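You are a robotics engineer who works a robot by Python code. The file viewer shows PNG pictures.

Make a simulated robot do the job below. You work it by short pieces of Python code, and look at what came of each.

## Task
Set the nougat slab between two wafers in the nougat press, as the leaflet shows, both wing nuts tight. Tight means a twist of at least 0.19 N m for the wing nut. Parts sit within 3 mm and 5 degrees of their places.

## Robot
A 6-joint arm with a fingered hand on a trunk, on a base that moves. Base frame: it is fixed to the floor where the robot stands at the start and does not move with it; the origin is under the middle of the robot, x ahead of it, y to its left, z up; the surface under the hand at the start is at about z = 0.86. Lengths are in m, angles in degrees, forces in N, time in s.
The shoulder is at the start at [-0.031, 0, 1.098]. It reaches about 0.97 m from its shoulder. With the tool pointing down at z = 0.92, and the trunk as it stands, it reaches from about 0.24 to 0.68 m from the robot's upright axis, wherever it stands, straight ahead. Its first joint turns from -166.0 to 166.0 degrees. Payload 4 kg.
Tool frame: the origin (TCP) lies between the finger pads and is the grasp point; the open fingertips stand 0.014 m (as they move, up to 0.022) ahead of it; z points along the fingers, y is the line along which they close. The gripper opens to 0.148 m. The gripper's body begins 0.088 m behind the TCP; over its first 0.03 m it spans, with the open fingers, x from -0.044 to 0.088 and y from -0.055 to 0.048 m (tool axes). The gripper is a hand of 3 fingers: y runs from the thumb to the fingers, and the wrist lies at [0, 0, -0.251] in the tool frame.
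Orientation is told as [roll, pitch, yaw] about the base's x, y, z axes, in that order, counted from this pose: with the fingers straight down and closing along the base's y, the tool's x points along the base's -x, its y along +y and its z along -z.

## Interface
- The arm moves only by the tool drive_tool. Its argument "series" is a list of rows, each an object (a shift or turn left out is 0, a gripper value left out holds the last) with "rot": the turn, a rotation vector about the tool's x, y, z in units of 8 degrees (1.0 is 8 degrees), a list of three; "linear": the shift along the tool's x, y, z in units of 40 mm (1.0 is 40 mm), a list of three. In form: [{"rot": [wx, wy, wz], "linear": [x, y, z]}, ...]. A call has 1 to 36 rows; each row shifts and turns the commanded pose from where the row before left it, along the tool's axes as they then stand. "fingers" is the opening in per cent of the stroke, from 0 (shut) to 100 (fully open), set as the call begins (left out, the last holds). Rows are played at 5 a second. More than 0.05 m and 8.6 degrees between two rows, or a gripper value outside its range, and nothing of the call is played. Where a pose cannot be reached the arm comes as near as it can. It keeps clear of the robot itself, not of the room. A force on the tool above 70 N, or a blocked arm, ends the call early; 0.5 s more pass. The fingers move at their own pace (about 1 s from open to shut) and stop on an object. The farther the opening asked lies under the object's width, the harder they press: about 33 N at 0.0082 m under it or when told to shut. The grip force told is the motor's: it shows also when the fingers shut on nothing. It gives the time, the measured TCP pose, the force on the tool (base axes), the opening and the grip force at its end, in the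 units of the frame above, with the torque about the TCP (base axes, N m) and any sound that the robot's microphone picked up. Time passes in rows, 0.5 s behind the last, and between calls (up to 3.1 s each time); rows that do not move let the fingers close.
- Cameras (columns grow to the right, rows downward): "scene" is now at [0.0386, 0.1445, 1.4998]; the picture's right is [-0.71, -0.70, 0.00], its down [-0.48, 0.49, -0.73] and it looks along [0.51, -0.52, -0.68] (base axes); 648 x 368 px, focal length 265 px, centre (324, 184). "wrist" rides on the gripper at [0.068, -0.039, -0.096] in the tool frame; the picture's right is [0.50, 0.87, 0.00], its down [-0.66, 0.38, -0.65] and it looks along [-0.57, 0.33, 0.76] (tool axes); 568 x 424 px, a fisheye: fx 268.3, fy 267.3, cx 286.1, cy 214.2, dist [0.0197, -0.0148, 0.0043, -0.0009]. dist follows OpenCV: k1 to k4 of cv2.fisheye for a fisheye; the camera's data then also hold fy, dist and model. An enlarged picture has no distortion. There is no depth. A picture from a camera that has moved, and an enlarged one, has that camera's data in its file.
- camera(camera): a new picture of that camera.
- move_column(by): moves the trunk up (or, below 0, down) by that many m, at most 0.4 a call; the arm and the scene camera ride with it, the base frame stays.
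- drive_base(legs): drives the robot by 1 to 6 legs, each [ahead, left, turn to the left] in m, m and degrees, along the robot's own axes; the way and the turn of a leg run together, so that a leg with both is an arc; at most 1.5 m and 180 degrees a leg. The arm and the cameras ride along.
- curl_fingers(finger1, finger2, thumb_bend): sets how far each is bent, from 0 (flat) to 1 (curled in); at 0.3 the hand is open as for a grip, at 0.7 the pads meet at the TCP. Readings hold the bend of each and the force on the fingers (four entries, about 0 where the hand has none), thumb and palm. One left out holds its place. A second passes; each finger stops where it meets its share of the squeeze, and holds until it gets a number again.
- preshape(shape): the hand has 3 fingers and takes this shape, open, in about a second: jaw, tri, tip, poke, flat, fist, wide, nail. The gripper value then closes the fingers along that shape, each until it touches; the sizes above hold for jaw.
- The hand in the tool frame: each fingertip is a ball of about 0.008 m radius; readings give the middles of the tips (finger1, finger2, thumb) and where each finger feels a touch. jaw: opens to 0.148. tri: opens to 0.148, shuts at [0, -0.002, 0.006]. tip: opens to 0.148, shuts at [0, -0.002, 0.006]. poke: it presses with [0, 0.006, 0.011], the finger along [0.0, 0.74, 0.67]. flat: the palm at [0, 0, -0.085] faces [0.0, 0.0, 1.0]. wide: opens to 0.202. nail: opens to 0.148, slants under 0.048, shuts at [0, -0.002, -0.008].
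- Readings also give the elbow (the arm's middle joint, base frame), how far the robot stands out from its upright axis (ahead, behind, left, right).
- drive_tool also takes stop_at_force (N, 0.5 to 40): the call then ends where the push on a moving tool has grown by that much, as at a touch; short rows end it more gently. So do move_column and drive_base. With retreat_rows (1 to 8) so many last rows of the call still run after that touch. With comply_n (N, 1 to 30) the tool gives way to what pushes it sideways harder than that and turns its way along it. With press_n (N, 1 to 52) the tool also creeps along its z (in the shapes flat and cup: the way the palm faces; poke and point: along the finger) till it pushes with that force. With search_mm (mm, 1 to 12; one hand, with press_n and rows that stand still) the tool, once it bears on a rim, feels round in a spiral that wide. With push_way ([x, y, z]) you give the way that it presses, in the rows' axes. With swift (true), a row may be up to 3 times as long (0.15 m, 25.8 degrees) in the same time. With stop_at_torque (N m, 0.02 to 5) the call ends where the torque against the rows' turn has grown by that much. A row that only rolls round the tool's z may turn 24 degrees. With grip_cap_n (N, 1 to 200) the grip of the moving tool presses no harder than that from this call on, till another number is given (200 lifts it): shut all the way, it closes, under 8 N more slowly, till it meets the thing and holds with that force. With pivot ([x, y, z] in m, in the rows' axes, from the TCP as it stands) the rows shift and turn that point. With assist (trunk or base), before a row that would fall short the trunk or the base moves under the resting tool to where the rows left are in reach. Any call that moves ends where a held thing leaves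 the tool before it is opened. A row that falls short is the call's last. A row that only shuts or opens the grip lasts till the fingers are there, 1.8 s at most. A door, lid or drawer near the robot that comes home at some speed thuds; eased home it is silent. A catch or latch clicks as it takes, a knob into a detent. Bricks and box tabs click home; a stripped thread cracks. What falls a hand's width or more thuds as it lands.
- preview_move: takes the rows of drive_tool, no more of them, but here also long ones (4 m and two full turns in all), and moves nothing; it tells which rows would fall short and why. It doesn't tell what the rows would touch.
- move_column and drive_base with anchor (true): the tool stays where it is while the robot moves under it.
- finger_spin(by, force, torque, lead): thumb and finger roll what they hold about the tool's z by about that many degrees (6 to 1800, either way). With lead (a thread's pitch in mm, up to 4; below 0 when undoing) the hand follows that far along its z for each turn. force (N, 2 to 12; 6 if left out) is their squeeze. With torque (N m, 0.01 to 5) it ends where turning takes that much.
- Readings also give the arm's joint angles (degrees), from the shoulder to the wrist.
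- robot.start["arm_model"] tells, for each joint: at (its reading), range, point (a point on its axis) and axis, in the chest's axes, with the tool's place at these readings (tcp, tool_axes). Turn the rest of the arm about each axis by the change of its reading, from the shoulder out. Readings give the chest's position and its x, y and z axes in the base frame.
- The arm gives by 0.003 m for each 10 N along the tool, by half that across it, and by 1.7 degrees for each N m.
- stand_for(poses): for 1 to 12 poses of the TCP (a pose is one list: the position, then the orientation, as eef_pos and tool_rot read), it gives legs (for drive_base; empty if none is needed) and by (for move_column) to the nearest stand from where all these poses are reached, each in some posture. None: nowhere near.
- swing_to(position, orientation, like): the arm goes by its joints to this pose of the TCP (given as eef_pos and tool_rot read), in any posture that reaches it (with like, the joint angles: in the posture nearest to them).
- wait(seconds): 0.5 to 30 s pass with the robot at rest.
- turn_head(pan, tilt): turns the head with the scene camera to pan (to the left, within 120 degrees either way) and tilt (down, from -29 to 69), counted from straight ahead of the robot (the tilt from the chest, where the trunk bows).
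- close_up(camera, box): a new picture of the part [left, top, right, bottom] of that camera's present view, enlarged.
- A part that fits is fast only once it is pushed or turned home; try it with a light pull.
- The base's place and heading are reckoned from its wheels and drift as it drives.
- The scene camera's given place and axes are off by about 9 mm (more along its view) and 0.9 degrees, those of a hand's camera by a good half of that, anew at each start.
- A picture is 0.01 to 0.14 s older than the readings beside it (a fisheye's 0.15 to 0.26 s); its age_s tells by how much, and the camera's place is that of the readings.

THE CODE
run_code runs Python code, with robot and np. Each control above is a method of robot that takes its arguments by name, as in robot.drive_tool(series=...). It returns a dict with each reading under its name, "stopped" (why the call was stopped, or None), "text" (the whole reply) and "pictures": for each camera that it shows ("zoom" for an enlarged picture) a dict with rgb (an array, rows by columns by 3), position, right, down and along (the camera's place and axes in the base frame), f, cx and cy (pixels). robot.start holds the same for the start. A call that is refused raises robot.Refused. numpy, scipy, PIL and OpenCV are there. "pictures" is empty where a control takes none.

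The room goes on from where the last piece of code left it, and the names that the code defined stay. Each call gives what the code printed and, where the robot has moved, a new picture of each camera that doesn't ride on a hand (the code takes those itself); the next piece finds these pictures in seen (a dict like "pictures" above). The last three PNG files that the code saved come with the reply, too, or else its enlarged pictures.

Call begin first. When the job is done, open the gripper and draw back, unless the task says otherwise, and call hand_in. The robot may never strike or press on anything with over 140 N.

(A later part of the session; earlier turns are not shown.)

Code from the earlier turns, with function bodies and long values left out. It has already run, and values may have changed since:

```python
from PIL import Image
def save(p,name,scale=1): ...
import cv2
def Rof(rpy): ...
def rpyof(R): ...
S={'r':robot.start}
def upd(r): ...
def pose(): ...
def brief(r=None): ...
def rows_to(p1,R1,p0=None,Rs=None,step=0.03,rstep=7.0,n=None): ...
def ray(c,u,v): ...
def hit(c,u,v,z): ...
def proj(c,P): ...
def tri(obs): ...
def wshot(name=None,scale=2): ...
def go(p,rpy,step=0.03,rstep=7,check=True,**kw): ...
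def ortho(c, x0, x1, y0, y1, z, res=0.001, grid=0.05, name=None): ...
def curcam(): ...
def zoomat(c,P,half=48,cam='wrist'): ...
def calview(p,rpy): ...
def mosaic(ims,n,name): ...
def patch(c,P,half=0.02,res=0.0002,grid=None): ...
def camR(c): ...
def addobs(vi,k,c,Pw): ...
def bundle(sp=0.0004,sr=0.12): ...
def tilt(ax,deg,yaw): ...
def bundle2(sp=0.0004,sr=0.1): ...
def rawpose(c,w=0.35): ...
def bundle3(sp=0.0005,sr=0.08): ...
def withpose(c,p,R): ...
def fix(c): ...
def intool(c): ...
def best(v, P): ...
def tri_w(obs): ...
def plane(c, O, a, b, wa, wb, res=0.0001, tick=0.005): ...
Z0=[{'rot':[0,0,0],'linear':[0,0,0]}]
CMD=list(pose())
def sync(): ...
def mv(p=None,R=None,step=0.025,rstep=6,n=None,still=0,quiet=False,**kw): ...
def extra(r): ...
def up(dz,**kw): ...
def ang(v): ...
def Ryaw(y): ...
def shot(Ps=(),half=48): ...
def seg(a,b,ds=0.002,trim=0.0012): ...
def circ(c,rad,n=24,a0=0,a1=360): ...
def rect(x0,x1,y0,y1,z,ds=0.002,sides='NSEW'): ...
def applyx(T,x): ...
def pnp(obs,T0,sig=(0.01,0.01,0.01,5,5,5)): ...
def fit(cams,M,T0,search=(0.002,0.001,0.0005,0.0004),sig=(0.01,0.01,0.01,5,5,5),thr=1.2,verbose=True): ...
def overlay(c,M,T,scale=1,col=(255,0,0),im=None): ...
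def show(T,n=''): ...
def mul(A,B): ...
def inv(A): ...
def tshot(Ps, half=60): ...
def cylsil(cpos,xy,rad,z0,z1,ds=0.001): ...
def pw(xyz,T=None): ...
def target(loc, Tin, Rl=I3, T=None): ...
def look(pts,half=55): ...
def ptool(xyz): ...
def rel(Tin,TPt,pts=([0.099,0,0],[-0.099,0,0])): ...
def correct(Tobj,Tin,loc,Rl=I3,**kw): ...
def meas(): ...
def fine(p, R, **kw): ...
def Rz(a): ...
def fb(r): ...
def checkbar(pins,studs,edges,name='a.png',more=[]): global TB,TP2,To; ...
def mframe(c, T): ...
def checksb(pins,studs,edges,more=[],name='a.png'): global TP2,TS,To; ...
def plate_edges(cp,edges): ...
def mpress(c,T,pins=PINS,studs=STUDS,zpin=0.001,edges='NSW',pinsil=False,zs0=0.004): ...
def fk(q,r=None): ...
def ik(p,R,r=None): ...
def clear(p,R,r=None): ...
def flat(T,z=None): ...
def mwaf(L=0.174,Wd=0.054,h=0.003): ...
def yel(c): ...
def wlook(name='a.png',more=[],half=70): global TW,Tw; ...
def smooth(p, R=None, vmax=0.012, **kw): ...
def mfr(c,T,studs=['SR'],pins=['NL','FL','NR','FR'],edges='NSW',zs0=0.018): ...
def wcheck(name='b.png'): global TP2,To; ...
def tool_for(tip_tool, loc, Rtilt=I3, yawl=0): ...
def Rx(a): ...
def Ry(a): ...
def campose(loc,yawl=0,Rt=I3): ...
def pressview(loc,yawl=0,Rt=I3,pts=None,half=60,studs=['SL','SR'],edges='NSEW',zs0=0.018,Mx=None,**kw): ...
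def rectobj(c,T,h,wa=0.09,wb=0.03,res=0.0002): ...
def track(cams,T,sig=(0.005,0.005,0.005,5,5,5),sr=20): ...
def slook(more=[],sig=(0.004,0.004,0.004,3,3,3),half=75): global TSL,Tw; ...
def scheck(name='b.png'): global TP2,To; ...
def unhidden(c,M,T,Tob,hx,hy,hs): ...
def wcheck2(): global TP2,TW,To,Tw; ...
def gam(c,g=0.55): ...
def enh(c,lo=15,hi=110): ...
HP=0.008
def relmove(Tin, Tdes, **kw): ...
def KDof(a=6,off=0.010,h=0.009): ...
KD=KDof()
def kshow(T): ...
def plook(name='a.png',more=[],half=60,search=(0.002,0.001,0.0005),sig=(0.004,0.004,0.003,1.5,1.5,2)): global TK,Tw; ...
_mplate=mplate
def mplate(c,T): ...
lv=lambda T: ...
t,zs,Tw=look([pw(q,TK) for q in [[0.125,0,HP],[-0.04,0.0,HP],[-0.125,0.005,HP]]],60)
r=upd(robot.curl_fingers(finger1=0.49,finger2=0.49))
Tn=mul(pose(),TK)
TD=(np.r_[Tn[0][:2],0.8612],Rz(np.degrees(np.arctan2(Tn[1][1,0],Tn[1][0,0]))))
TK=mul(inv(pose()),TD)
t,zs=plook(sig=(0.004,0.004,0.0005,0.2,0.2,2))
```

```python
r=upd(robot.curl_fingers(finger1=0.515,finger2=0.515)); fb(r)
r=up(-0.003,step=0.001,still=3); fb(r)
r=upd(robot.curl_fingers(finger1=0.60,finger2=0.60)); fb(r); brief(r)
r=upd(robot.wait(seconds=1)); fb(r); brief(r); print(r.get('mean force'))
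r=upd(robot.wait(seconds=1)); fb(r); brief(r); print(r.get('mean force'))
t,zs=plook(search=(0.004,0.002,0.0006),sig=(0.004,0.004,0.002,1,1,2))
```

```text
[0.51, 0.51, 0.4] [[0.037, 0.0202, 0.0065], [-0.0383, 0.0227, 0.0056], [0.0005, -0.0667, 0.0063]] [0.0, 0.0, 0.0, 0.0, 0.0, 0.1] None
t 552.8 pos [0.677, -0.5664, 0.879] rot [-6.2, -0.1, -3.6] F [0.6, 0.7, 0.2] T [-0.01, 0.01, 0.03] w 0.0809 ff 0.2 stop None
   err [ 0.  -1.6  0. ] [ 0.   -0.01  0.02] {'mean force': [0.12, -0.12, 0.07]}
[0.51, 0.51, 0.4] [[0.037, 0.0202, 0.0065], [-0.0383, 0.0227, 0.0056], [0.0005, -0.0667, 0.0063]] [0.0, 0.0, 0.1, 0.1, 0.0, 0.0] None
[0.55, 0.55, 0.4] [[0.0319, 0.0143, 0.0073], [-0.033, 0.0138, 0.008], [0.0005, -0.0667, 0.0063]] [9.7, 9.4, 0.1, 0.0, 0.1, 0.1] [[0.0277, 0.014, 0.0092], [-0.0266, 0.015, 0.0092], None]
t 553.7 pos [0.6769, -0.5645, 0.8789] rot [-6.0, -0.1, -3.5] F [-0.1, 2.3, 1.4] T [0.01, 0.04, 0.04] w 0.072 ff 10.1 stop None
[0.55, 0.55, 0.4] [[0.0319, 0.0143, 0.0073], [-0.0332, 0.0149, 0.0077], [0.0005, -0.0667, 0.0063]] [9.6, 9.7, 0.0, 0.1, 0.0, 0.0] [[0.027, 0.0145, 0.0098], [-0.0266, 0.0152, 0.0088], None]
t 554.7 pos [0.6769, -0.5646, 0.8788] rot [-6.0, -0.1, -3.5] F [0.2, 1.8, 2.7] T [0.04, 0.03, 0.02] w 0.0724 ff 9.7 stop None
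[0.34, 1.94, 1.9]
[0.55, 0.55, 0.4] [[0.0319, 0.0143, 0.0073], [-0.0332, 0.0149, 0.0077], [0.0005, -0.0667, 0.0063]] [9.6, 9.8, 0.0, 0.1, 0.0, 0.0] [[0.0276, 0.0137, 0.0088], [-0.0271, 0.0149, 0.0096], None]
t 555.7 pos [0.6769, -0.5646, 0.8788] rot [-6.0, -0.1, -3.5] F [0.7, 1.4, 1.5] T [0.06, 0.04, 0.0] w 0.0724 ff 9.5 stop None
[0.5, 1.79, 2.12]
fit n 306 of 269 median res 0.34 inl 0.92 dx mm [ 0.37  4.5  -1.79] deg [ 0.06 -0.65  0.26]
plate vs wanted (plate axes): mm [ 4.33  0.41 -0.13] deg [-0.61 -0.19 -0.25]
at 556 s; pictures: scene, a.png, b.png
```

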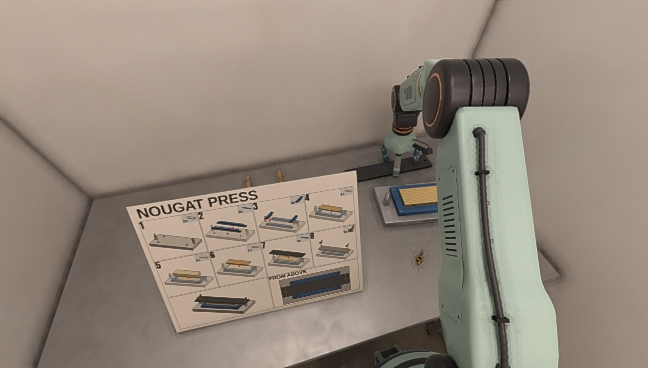

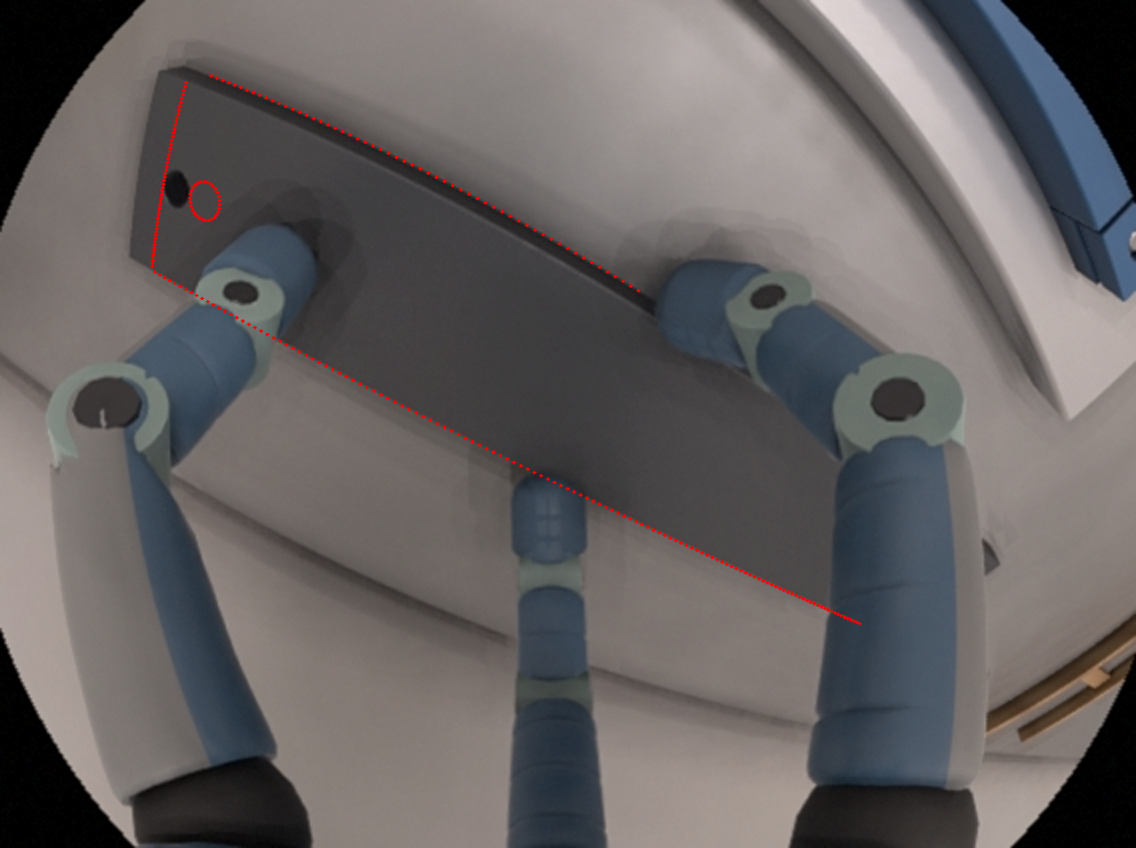

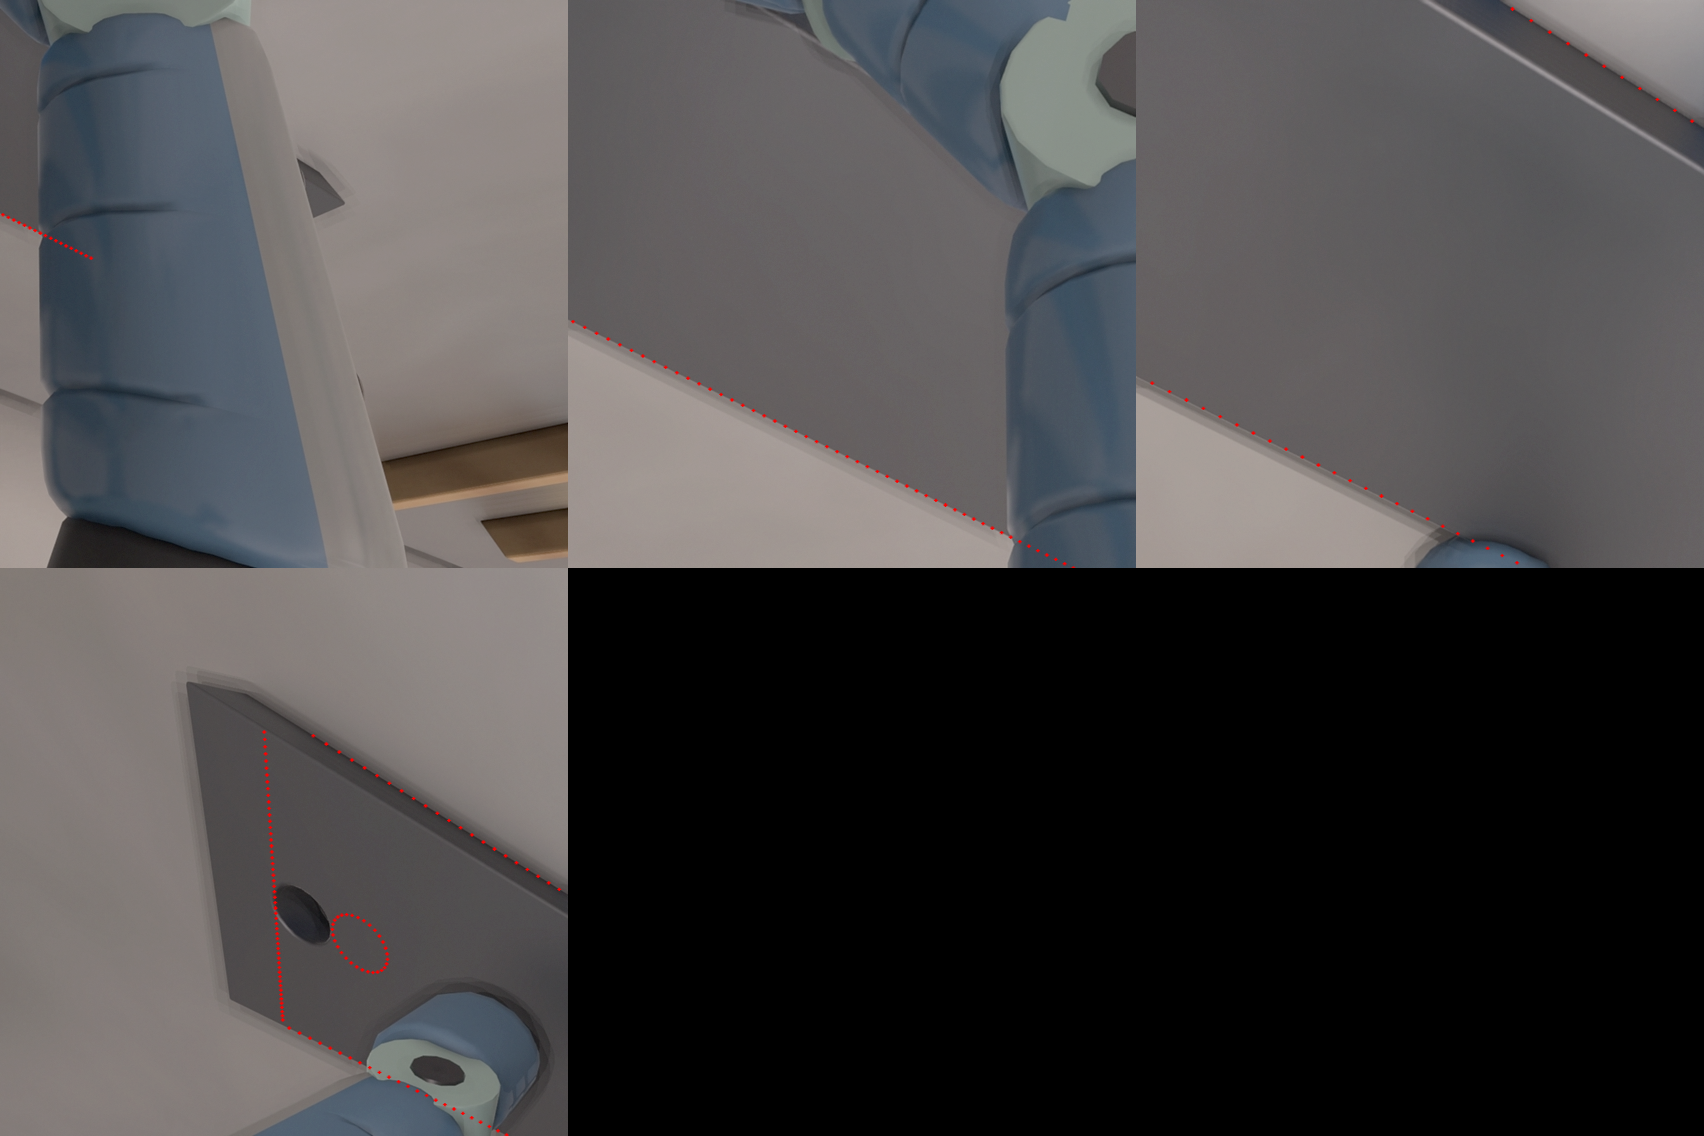

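```python
for k in range(7):
    r=up(-0.001,still=2,quiet=True); print(r['eef_pos'],r['mean force'],r['finger forces'],r['fingertips'][:2],r.get('touch'))
    if r['mean force'][2]>16: break
```

```text
[0.6778, -0.5648, 0.8792] [0.38, 2.33, 4.2] [9.7, 10.3, 0.0, 0.0, 0.0, 0.0] [[0.0319, 0.0143, 0.0073], [-0.033, 0.0143, 0.0081]] [[0.0271, 0.0142, 0.0076], [-0.0269, 0.0151, 0.0081], None]
[0.6777, -0.5647, 0.879] [0.74, 2.18, 4.94] [9.9, 10.5, 0.0, 0.0, 0.0, 0.1] [[0.0319, 0.0143, 0.0073], [-0.033, 0.0143, 0.0081]] [[0.027, 0.0139, 0.0078], [-0.0274, 0.0135, 0.0083], None]
[0.6776, -0.5644, 0.8789] [0.52, 1.25, 6.2] [10.6, 11.4, 0.1, 0.0, 0.0, 0.1] [[0.032, 0.0126, 0.0078], [-0.033, 0.0143, 0.0081]] [[0.0274, 0.0146, 0.0083], [-0.0282, 0.0149, 0.0087], None]
[0.6776, -0.5644, 0.8787] [0.79, 2.16, 8.72] [11.5, 12.7, 0.0, 0.1, 0.0, 0.0] [[0.032, 0.0126, 0.0078], [-0.033, 0.0143, 0.0081]] [[0.0273, 0.014, 0.0095], [-0.0284, 0.0153, 0.0105], None]
[0.6765, -0.5636, 0.879] [0.44, 1.65, 10.06] [12.6, 13.4, 0.1, 0.0, 0.0, 0.0] [[0.032, 0.0126, 0.0078], [-0.033, 0.0143, 0.0081]] [[0.0268, 0.014, 0.0103], [-0.0277, 0.0146, 0.0103], None]
RESYNC
[0.6765, -0.5636, 0.8789] [-0.03, 2.12, 13.33] [13.6, 14.5, 0.1, 0.0, 0.0, 0.0] [[0.032, 0.0126, 0.0078], [-0.033, 0.0143, 0.0081]] [[0.0265, 0.0143, 0.0095], [-0.0287, 0.0148, 0.0098], None]
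[0.6764, -0.5635, 0.8788] [0.12, 2.48, 14.97] [14.6, 15.7, 0.1, 0.0, 0.0, 0.0] [[0.0312, 0.0132, 0.0068], [-0.0338, 0.0131, 0.008]] [[0.0274, 0.0142, 0.0103], [-0.029, 0.0144, 0.0112], None]
at 561 s; pictures: scene
```

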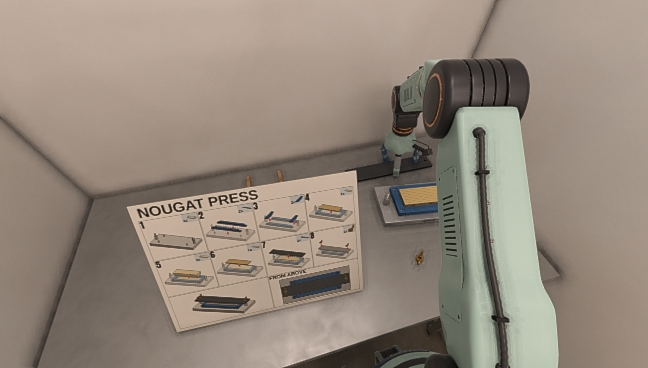

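```python
for k in range(13):
    r=upd(robot.drive_tool(series=[{'linear':(CMD[1].T@[0,0,0.001]/0.04).tolist()}]+Z0*2))
    print(r['eef_pos'],r['mean force'],r['finger forces'],r['fingertips'][:2],r.get('touch'))
    tz=[q[2]-p[2] for q,p in zip(r['touch'][:2],r['fingertips'][:2]) if q]
    if r['mean force'][2]<3 and (len(tz)<2 or min(tz)>0.0035): break
sync()
```

```text
[0.6764, -0.5635, 0.8789] [0.27, 1.94, 11.22] [12.7, 14.1, 0.1, 0.0, 0.0, 0.0] [[0.0322, 0.0133, 0.0082], [-0.0334, 0.015, 0.0073]] [[0.0274, 0.0138, 0.0092], [-0.0273, 0.0141, 0.0096], None]
[0.6764, -0.5635, 0.8789] [0.99, 2.47, 10.39] [12.8, 14.2, 0.1, 0.1, 0.1, 0.0] [[0.0322, 0.0133, 0.0082], [-0.0334, 0.015, 0.0073]] [[0.0265, 0.0137, 0.0092], [-0.0279, 0.0139, 0.01], None]
[0.6764, -0.5636, 0.879] [0.44, 2.22, 8.25] [11.8, 13.5, 0.0, 0.0, 0.1, 0.0] [[0.0322, 0.0133, 0.0082], [-0.0334, 0.015, 0.0073]] [[0.0266, 0.0131, 0.0086], [-0.0273, 0.0139, 0.0099], None]
[0.6764, -0.5636, 0.8791] [0.5, 2.63, 5.99] [10.9, 12.5, 0.0, 0.1, 0.0, 0.1] [[0.0322, 0.0133, 0.0082], [-0.0334, 0.015, 0.0073]] [[0.0272, 0.0137, 0.0084], [-0.0286, 0.0132, 0.0087], None]
[0.6768, -0.5636, 0.8792] [-0.85, 1.65, 4.87] [11.0, 10.4, 0.0, 0.1, 0.1, 0.0] [[0.0322, 0.0133, 0.0082], [-0.0334, 0.015, 0.0073]] [[0.0271, 0.0124, 0.0087], [-0.0275, 0.0136, 0.0087], None]
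[0.6769, -0.5637, 0.8794] [-1.86, 0.84, 2.57] [10.8, 9.2, 0.1, 0.0, 0.1, 0.0] [[0.0322, 0.0133, 0.0082], [-0.0323, 0.0133, 0.0081]] [[0.0268, 0.013, 0.0074], [-0.0275, 0.0142, 0.0083], None]
[0.677, -0.5642, 0.8796] [-0.78, 0.52, 1.72] [10.8, 9.0, 0.0, 0.0, 0.1, 0.0] [[0.0322, 0.0133, 0.0082], [-0.0323, 0.0133, 0.0081]] [[0.0268, 0.0129, 0.0082], [-0.0269, 0.014, 0.0084], None]
[0.6776, -0.5642, 0.8804] [-0.29, 0.81, 0.3] [9.4, 9.0, 0.1, 0.0, 0.0, 0.0] [[0.0322, 0.0133, 0.0082], [-0.0328, 0.0141, 0.0076]] [[0.0266, 0.013, 0.0092], [-0.0263, 0.0144, 0.0085], None]
[0.6776, -0.5642, 0.8809] [0.59, -0.02, -1.55] [8.6, 8.4, 0.1, 0.0, 0.0, 0.0] [[0.0322, 0.0133, 0.0082], [-0.0328, 0.0141, 0.0076]] [[0.027, 0.0126, 0.0095], [-0.0274, 0.0138, 0.0087], None]
[0.6766, -0.5645, 0.8816] [-0.03, 0.59, -2.12] [8.3, 8.1, 0.1, 0.1, 0.0, 0.0] [[0.0322, 0.0133, 0.0082], [-0.0328, 0.0141, 0.0076]] [[0.0268, 0.013, 0.0098], [-0.0273, 0.0133, 0.0091], None]
[0.6767, -0.5646, 0.8837] [0.29, 0.57, 4.31] [8.9, 8.8, 0.0, 0.0, 0.0, 0.0] [[0.0303, 0.0124, 0.0077], [-0.0284, 0.0134, 0.008]] [[0.0267, 0.0149, 0.0153], [-0.0266, 0.0156, 0.0164], None]
[0.6764, -0.5644, 0.8838] [0.39, -0.01, 2.7] [8.1, 8.5, 0.1, 0.0, 0.0, 0.1] [[0.0294, 0.0133, 0.0079], [-0.0297, 0.0127, 0.0085]] [[0.0267, 0.0146, 0.0158], [-0.0273, 0.0157, 0.016], None]
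at 569 s; pictures: scene
```

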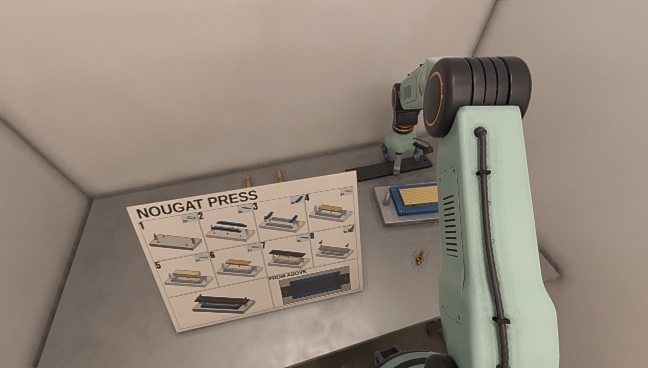

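```python
r=upd(robot.curl_fingers(finger1=0.49,finger2=0.49)); fb(r); sync()
up(0.07,step=0.015)
ims=[]
def tipshot(lbl):
    ft=S['r']['fingertips']
    t,zs,Tw=look([np.array(ft[2])+[0,-0.008,-0.012]],62)
    im=plane(zs[0],[0,ft[2][1]-0.005,ft[2][2]-0.008],[0,1,0],[0,0,-1],0.025,0.025,res=0.000125)
    im=np.ascontiguousarray(im); cv2.putText(im,lbl,(5,25),0,0.8,(255,255,255),2); ims.append(im)
for sh,vals in [('nail',[55,48,44,40,36,32]),('wide',[45,35,28,20])]:
    r=upd(robot.preshape(shape=sh))
    for v in vals:
        r=upd(robot.drive_tool(series=Z0*4,fingers=v)); print(sh,v,r['width'],r['bend'],r['fingertips']); tipshot('%s %d'%(sh,v))
mosaic(ims,4,'a.png')
```

```text
[0.49, 0.49, 0.4] [[0.0407, 0.0239, 0.0063], [-0.0406, 0.0233, 0.0063], [0.0005, -0.0667, 0.0063]] [0.0, 0.0, 0.0, 0.0, 0.0, 0.0] None
t 571.6 pos [0.677, -0.5638, 0.9545] rot [-6.2, -0.2, -3.6] F [-0.5, 0.8, -0.8] T [-0.02, -0.01, 0.0] w 0.0843 ff 0.0 stop None
   err [ 0.1  0.6 -0.2] [-0.01 -0.1  -0.  ] {}
nail 55 0.081 [0.48, 0.48, 0.48] [[0.0419, 0.0244, 0.0053], [-0.042, 0.0245, 0.0053], [-0.0003, -0.0495, 0.0066]]
nail 48 0.0709 [0.51, 0.51, 0.5] [[0.0379, 0.0219, 0.0053], [-0.038, 0.0223, 0.0048], [-0.0001, -0.0437, 0.0049]]
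nail 44 0.0642 [0.53, 0.53, 0.47] [[0.0348, 0.0204, 0.0016], [-0.0343, 0.0201, 0.0021], [0.0002, -0.0388, 0.0014]]
nail 40 0.0586 [0.56, 0.56, 0.45] [[0.0331, 0.0182, -0.0018], [-0.0333, 0.019, -0.0022], [0.0004, -0.0368, -0.0024]]
nail 36 0.0513 [0.59, 0.59, 0.44] [[0.029, 0.0172, -0.0048], [-0.03, 0.0174, -0.0054], [0.0, -0.0343, -0.0054]]
nail 32 0.0476 [0.61, 0.61, 0.5] [[0.0272, 0.0145, -0.0079], [-0.0269, 0.016, -0.0082], [0.0001, -0.0314, -0.0078]]
wide 45 0.0903 [0.46, 0.46, 0.45] [[0.0461, 0.0261, 0.0061], [-0.0449, 0.0261, 0.0061], [0.0002, -0.0527, 0.006]]
wide 35 0.0704 [0.51, 0.51, 0.51] [[0.0366, 0.0225, 0.0058], [-0.0371, 0.0205, 0.006], [0.0003, -0.0431, 0.0061]]
wide 28 0.0557 [0.55, 0.55, 0.55] [[0.031, 0.0182, 0.0056], [-0.0315, 0.0184, 0.0064], [-0.0002, -0.0359, 0.0055]]
wide 20 0.0398 [0.59, 0.59, 0.59] [[0.0242, 0.0137, 0.0063], [-0.0243, 0.0141, 0.0058], [-0.0001, -0.0272, 0.0063]]
at 591 s; pictures: scene, a.png
```

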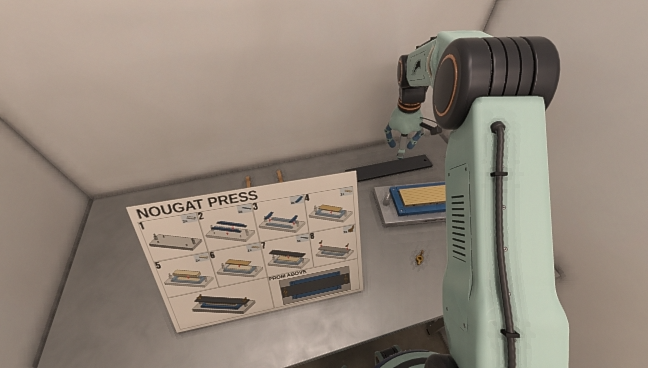

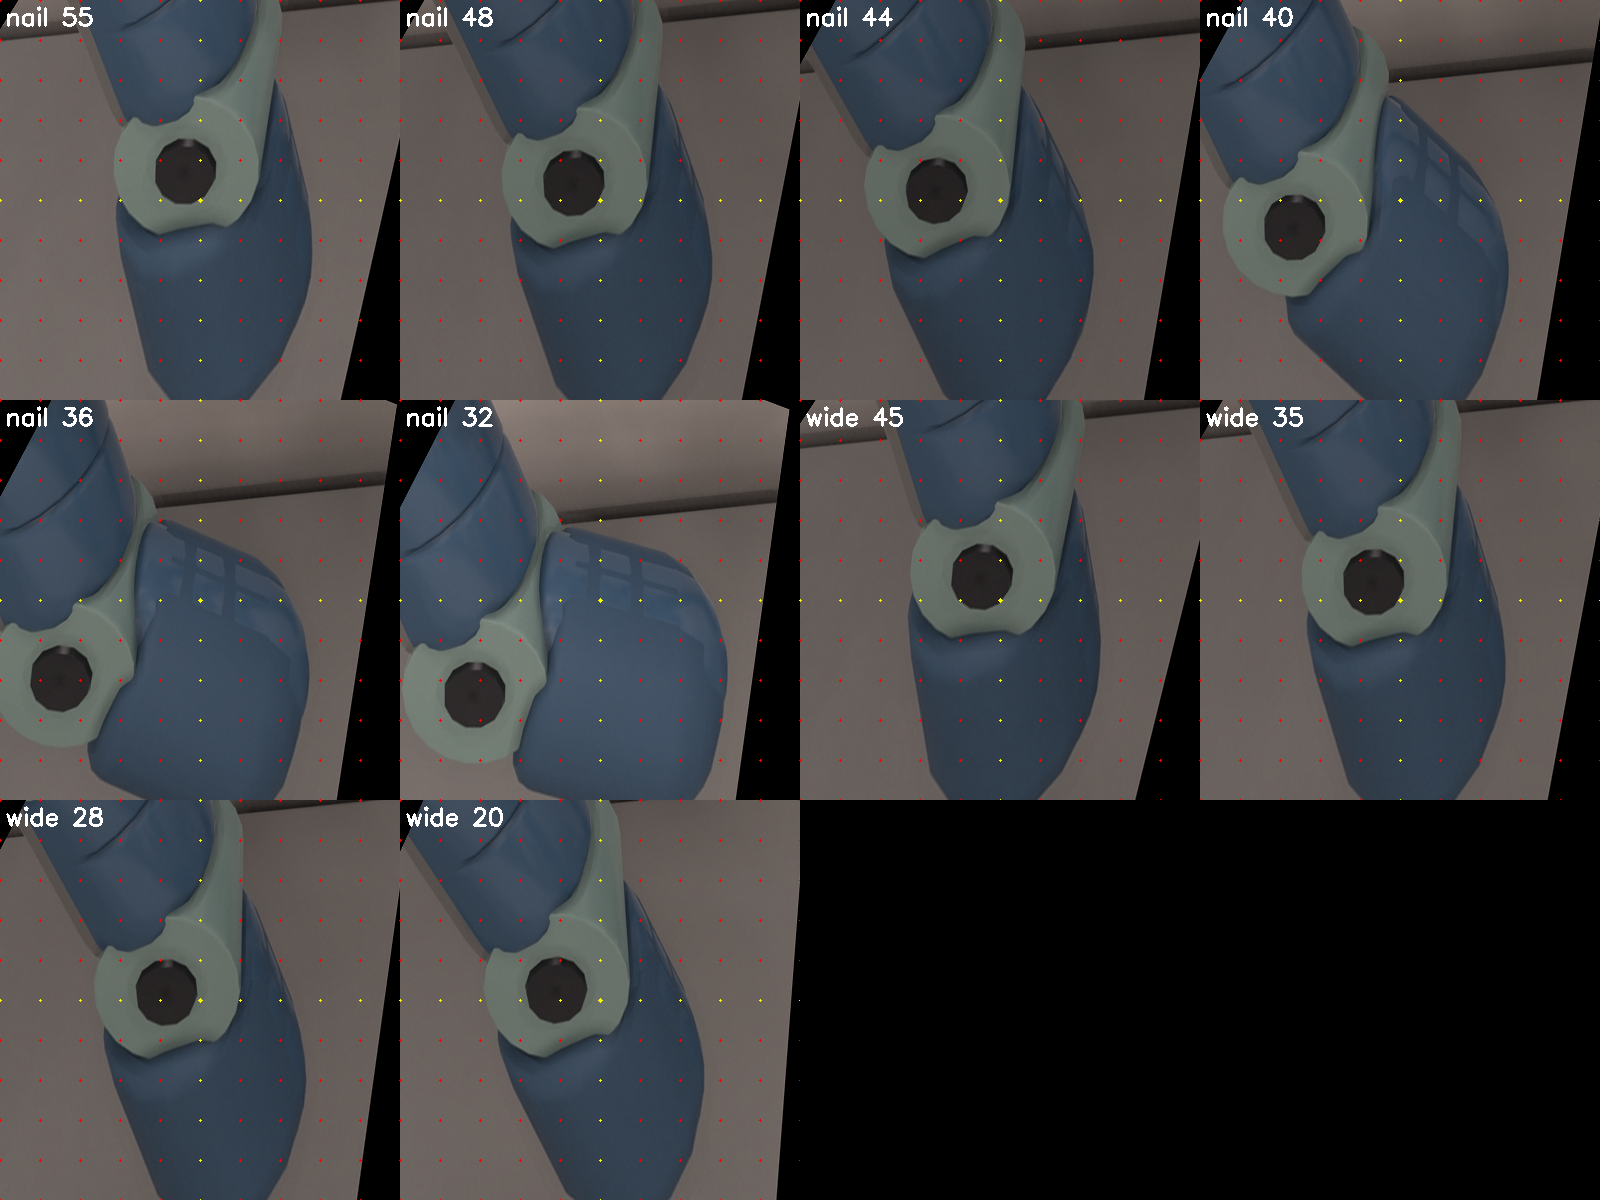

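```python
r=upd(robot.preshape(shape='nail')); r=upd(robot.drive_tool(series=Z0*4,fingers=50)); fb(r)
RE=np.array([[0,-1,0],[-1,0,0],[0,0,-1.]]).T
KE=(np.array([0,0.0205+0.118,0.011]),RE)
Tg=mul(TD,inv(KE)); print(Tg[0],rpyof(Tg[1]),clear(*Tg))
mv([0.675,-0.47,0.97],[0,0,-94],still=0)
mv([Tg[0][0],Tg[0][1],0.96],Tg[1],still=0)
mv(Tg[0]+[0,0,0.03],Tg[1],step=0.015,still=3); print(S['r']['joint angles'])
KD=KE
def elook(search=(0.003,0.0015,0.0006),sig=(0.004,0.004,0.0005,0.2,0.2,2),more=[]):
    global TK,Tw
    t,zs,Tw=look([pw(q,TK) for q in [[0.135,0,HP],[0.08,0.0,HP],[0.02,0.0,HP]]]+more,65)
    M=_mplate(t,TK); M=M[(M[:,0]>-0.02)]
    TK=fit([gam(c) for c in zs[:3]+[t]],M,TK,search=search,sig=sig,thr=3); kshow(TK)
    Image.fromarray(overlay(gam(t,0.8),M,TK,2)).save('a.png'); mosaic([overlay(gam(z,0.7),M,TK) for z in zs],3,'b.png'); return t,zs
TK=mul(inv(pose()),TD); t,zs=elook(search=(0.006,0.003,0.0015,0.0006))
```

```text
[0.5, 0.5, 0.5] [[0.0384, 0.0213, 0.006], [-0.0383, 0.0218, 0.0056], [0.0001, -0.045, 0.0066]] [0.0, 0.0, 0.0, 0.0, 0.0, 0.0] None
[ 0.68762111 -0.39747083  0.8722    ] [  0.           0.         176.37842807] {'q': array([   9.,   42.,    0.,   83.,    2.,   47., -276.]), 'cost': np.float64(0.0), 'fore': np.float64(0.142), 'upper': np.float64(0.211), 'hand': np.float64(0.212), 'elbow': array([ 0.414, -0.35 ,  1.332])}
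t 597.7 pos [0.6763, -0.4704, 0.9696] rot [0.0, 0.0, -94.0] F [-1.1, 0.9, 1.0] T [0.0, 0.0, 0.06] w 0.0735 ff 0.1 stop None
   err [ 1.3 -0.4 -0.4] [0. 0. 0.] {}
t 601.1 pos [0.6883, -0.3972, 0.9589] rot [-0.1, -0.1, 176.3] F [-0.6, 0.2, -0.2] T [0.0, 0.03, -0.02] w 0.0735 ff 0.2 stop None
   err [ 0.7  0.3 -1.1] [ 0.11  0.09 -0.08] {}
t 602.5 pos [0.6873, -0.3973, 0.9017] rot [-0.1, -0.1, 176.4] F [-0.6, -0.1, 0.6] T [-0.05, -0.01, 0.01] w 0.0735 ff 0.1 stop None
   err [-0.3  0.2 -0.5] [0.11 0.09 0.02] {'mean force': [0.14, -0.04, -0.34]}
[9.4, 39.5, 0.0, 83.0, 1.8, 49.8, 83.5]
fit n 381 of 249 median res 0.28 inl 0.88 dx mm [-0.14  5.64  0.66] deg [ 0.06 -0.06  0.29]
plate vs wanted (plate axes): mm [ -5.86  -0.21 -29.92] deg [-0.04  0.04 -0.31]
at 603 s; pictures: scene, a.png, b.png
```

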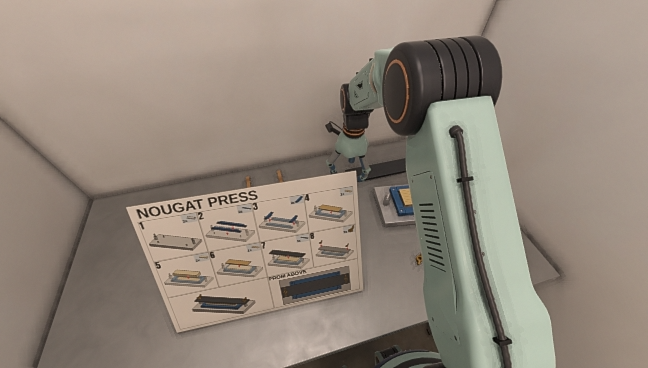

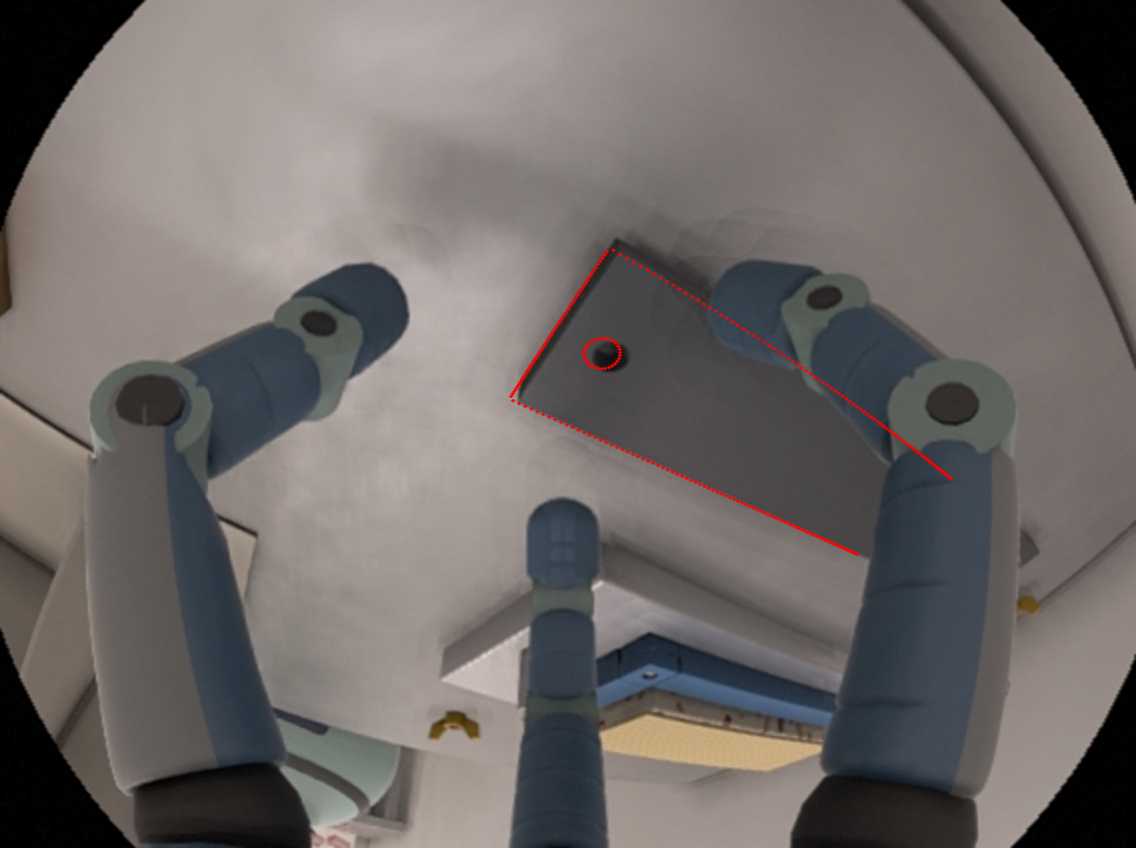

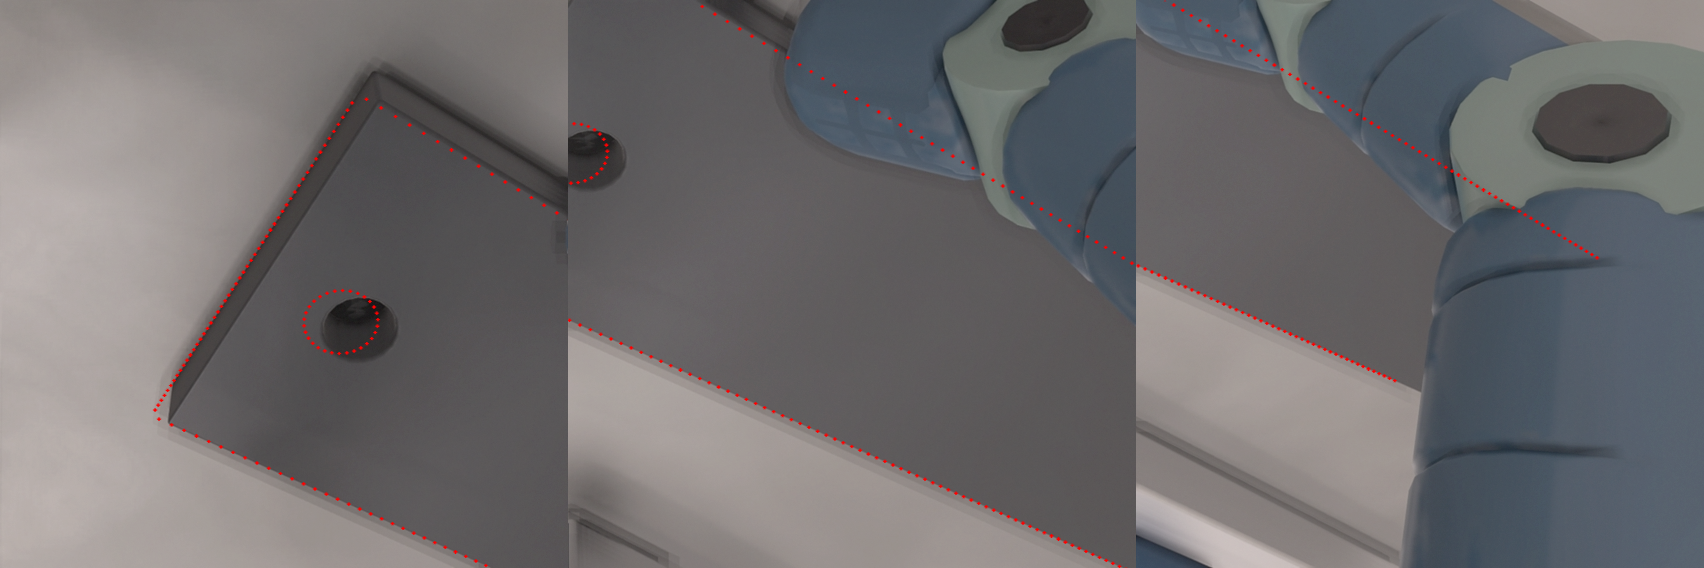

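```python
def _mplate(c,T):
    cp=T[1].T@(c['position']-T[0]); X,Y=0.1468,0.0268; zz=lambda v: 0.0003 if v else HP-0.0002
    out=[circ([0.132,0,HP],0.0049,30),circ([-0.132,0,HP],0.0049,30)]
    for s in (1,-1):
        z=zz(s*cp[1]>Y); out.append(seg([-X,s*Y,z],[X,s*Y,z]))
        z=zz(s*cp[0]>X); out.append(seg([s*X,-Y,z],[s*X,Y,z],0.001))
    return np.vstack(out)
TK=(TK[0]+[0,0.0025,0],TK[1]); t,zs=elook()
Tn=mul(pose(),TK); TD=(np.r_[Tn[0][:2],0.8612],Rz(np.degrees(np.arctan2(Tn[1][1,0],Tn[1][0,0])))); show(TD)
relmove(lv(TK),(KD[0]+[0,0,0.008],KD[1]),step=0.006,still=3)
TK=mul(inv(pose()),TD); t,zs=elook()
relmove(lv(TK),(KD[0]+[0,0,0.005],KD[1]),step=0.002,still=3)
r=upd(robot.drive_tool(series=Z0*4,fingers=45.5)); fb(r)
TK=mul(inv(pose()),TD); t,zs=elook()
```

```text
fit n 431 of 249 median res 0.42 inl 0.82 dx mm [ 0.39 -0.95 -0.55] deg [0.45 0.05 0.32]
plate vs wanted (plate axes): mm [ -7.41  -0.6  -29.36] deg [-0.09 -0.42 -0.63]
 [ 678.67 -542.88  861.2 ] [ 0.    0.   85.77]
t 604.0 pos [0.6892, -0.4063, 0.8796] rot [-0.1, -0.1, 175.7] F [-0.1, -0.6, 0.7] T [0.0, 0.01, 0.04] w 0.0735 ff 0.0 stop None
   err [-0.1 -1.3 -1.2] [ 0.11  0.09 -0.05] {'mean force': [0.07, -0.05, 0.25]}
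fit n 443 of 249 median res 0.28 inl 0.86 dx mm [ 1.76  0.89 -2.19] deg [-0.05  0.21 -0.23]
plate vs wanted (plate axes): mm [ 0.59 -1.54 -4.97] deg [-0.31  0.15  0.3 ]
t 604.9 pos [0.6899, -0.4051, 0.8807] rot [-0.1, -0.1, 175.8] F [0.6, -0.4, 0.7] T [0.01, 0.0, 0.0] w 0.0735 ff 0.2 stop None
   err [-0.2 -0.6 -0.2] [ 0.11  0.09 -0.24] {'mean force': [0.05, 0.01, 0.19]}
[0.52, 0.52, 0.49] [[0.0369, 0.0218, 0.0027], [-0.0371, 0.0221, 0.0023], [0.0009, -0.0409, 0.0027]] [0.1, 0.0, 0.0, 0.1, 0.0, 0.1] None
fit n 450 of 249 median res 0.31 inl 0.85 dx mm [ 1.41  0.07 -2.76] deg [ 0.07 -0.04  0.11]
plate vs wanted (plate axes): mm [ 0.37 -0.66 -5.6 ] deg [-0.06  0.03 -0.04]
at 606 s; pictures: scene, a.png, b.png
```

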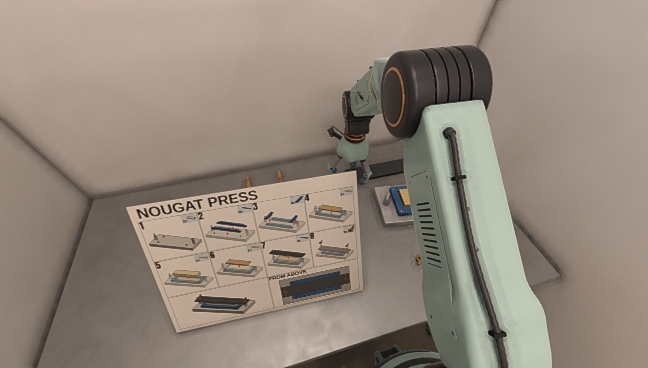

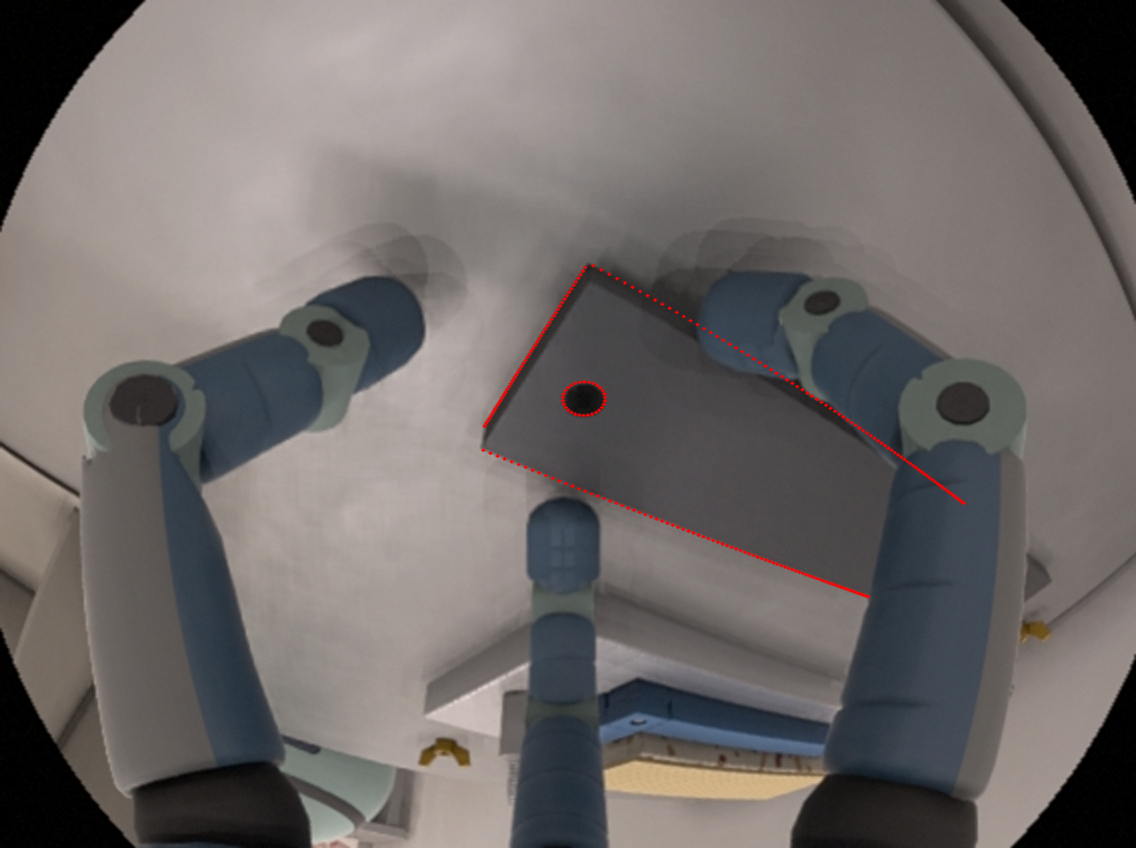

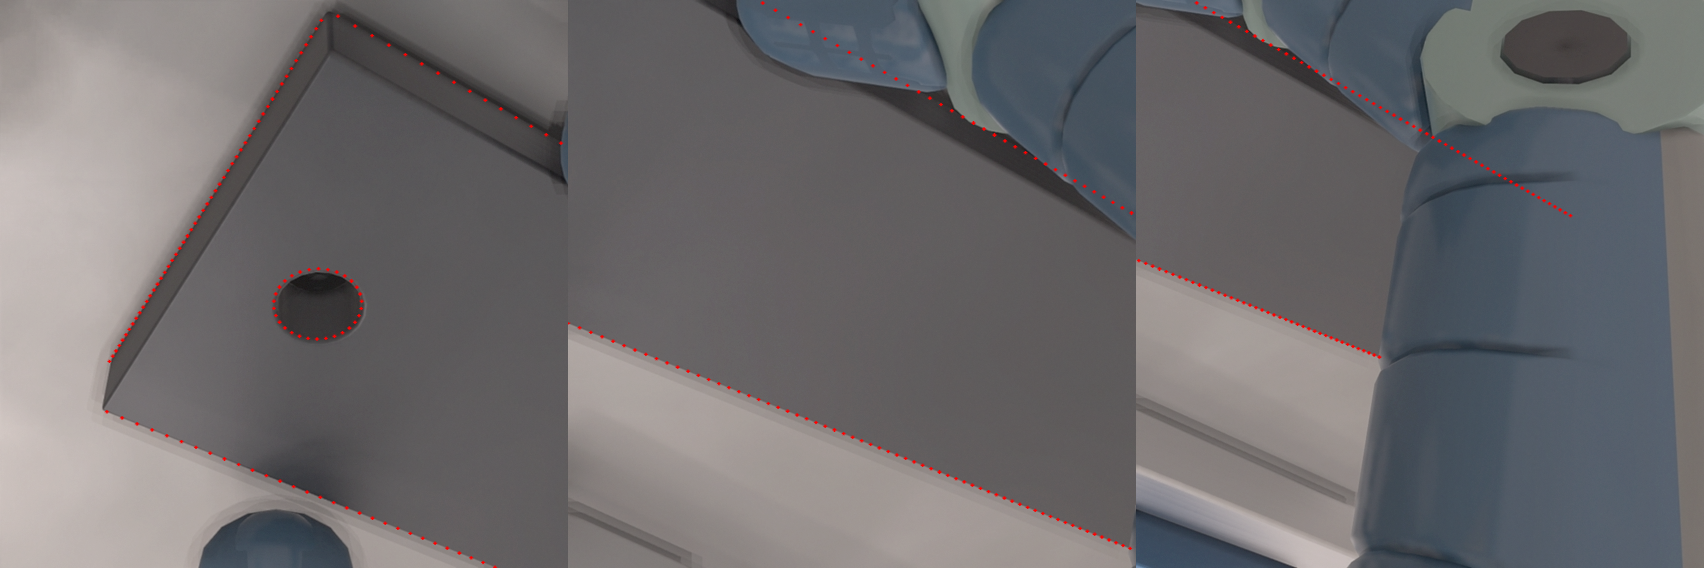

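```python
def dz(d,still=2,**kw):
    r=upd(robot.drive_tool(series=[{'linear':(CMD[1].T@[0,0,d]/0.04).tolist()}]+Z0*still,**kw)); CMD[0]=CMD[0]+[0,0,d]
    print(r['eef_pos'],r.get('mean force'),r['finger forces'],r['fingertips'],r.get('touch'),r['stopped'] or ''); return r
r=dz(-0.005)
for k in range(9):
    r=dz(-0.001)
    if r['mean force'][2]>8: break
r=upd(robot.drive_tool(series=Z0*10,fingers=35,grip_cap_n=30)); fb(r); brief(r); print(r.get('mean force'))
t,zs,Tw=look([[0.03,0.02,0.0],[-0.03,0.02,0.0]],45)
mosaic([gam(z,0.7)['rgb'] for z in zs]+[t['rgb']],3,'b.png')
```

```text
[0.6907, -0.4046, 0.8753] [0.46, -0.1, 0.19] [0.0, 0.0, 0.0, 0.1, 0.0, 0.1] [[0.0372, 0.0218, 0.0033], [-0.0367, 0.0202, 0.0032], [0.0009, -0.0409, 0.0027]] None 
[0.6906, -0.4047, 0.8749] [-0.49, 0.14, -0.07] [0.0, 0.1, 0.0, 0.0, 0.0, 0.0] [[0.0372, 0.0218, 0.0033], [-0.0367, 0.0202, 0.0032], [0.0009, -0.0409, 0.0027]] None 
[0.691, -0.4048, 0.8731] [0.23, 0.08, -0.02] [0.0, 0.0, 0.1, 0.0, 0.0, 0.0] [[0.0372, 0.0218, 0.0033], [-0.0367, 0.0202, 0.0032], [0.0009, -0.0409, 0.0027]] None 
[0.6896, -0.4059, 0.8731] [-0.04, -0.46, 0.31] [0.1, 0.4, 0.0, 0.0, 0.0, 0.0] [[0.0372, 0.0218, 0.0033], [-0.0367, 0.0202, 0.0032], [0.0009, -0.0409, 0.0027]] [None, [-0.0365, 0.021, 0.0132], None] 
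[0.6895, -0.406, 0.873] [0.19, -0.63, 2.08] [0.9, 1.6, 0.0, 0.1, 0.0, 0.0] [[0.0372, 0.0218, 0.0033], [-0.0351, 0.021, 0.0036], [0.0009, -0.0409, 0.0027]] [[0.036, 0.0212, 0.0121], [-0.036, 0.021, 0.0117], None] 
[0.6897, -0.4062, 0.873] [0.22, -0.29, 4.75] [3.4, 1.4, 0.0, 0.0, 0.0, 0.0] [[0.0363, 0.0212, 0.0029], [-0.0351, 0.021, 0.0036], [0.0002, -0.042, 0.0027]] [[0.0338, 0.0208, 0.0132], [-0.0361, 0.0192, 0.0126], None] 
[0.6899, -0.4058, 0.8728] [-0.21, -1.41, 6.92] [2.4, 3.9, 0.1, 0.1, 0.9, 0.0] [[0.0363, 0.0212, 0.0029], [-0.0351, 0.021, 0.0036], [0.0002, -0.0414, 0.0029]] [[0.0364, 0.0198, 0.0125], [-0.0361, 0.0203, 0.0118], [-0.0002, -0.0441, 0.0122]] 
[0.6901, -0.4059, 0.8731] [-0.21, -0.75, 9.67] [4.9, 5.8, 0.0, 0.0, 0.4, 0.0] [[0.0363, 0.0212, 0.0029], [-0.0351, 0.021, 0.0036], [-0.0011, -0.0416, 0.0024]] [[0.0362, 0.0183, 0.0132], [-0.0362, 0.0209, 0.0127], [-0.0006, -0.0454, 0.0125]] 
[0.57, 0.57, 0.46] [[0.0334, 0.0179, -0.0071], [-0.0319, 0.0173, -0.0067], [0.0007, -0.0337, -0.0057]] [4.1, 4.2, 0.0, 0.0, 0.1, 0.0] [[0.0268, 0.0182, -0.0069], [-0.0269, 0.0186, -0.007], None]
t 615.3 pos [0.6903, -0.4042, 0.8669] rot [-0.2, -0.2, 175.8] F [-0.1, 0.3, -2.7] T [0.04, 0.01, 0.0] w 0.0523 ff 0.1 stop stopped in row 10: the held thing left the tool; the commanded pose is now the measured one
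[-0.14, -0.3, 2.27]
at 615 s; pictures: scene, b.png
```

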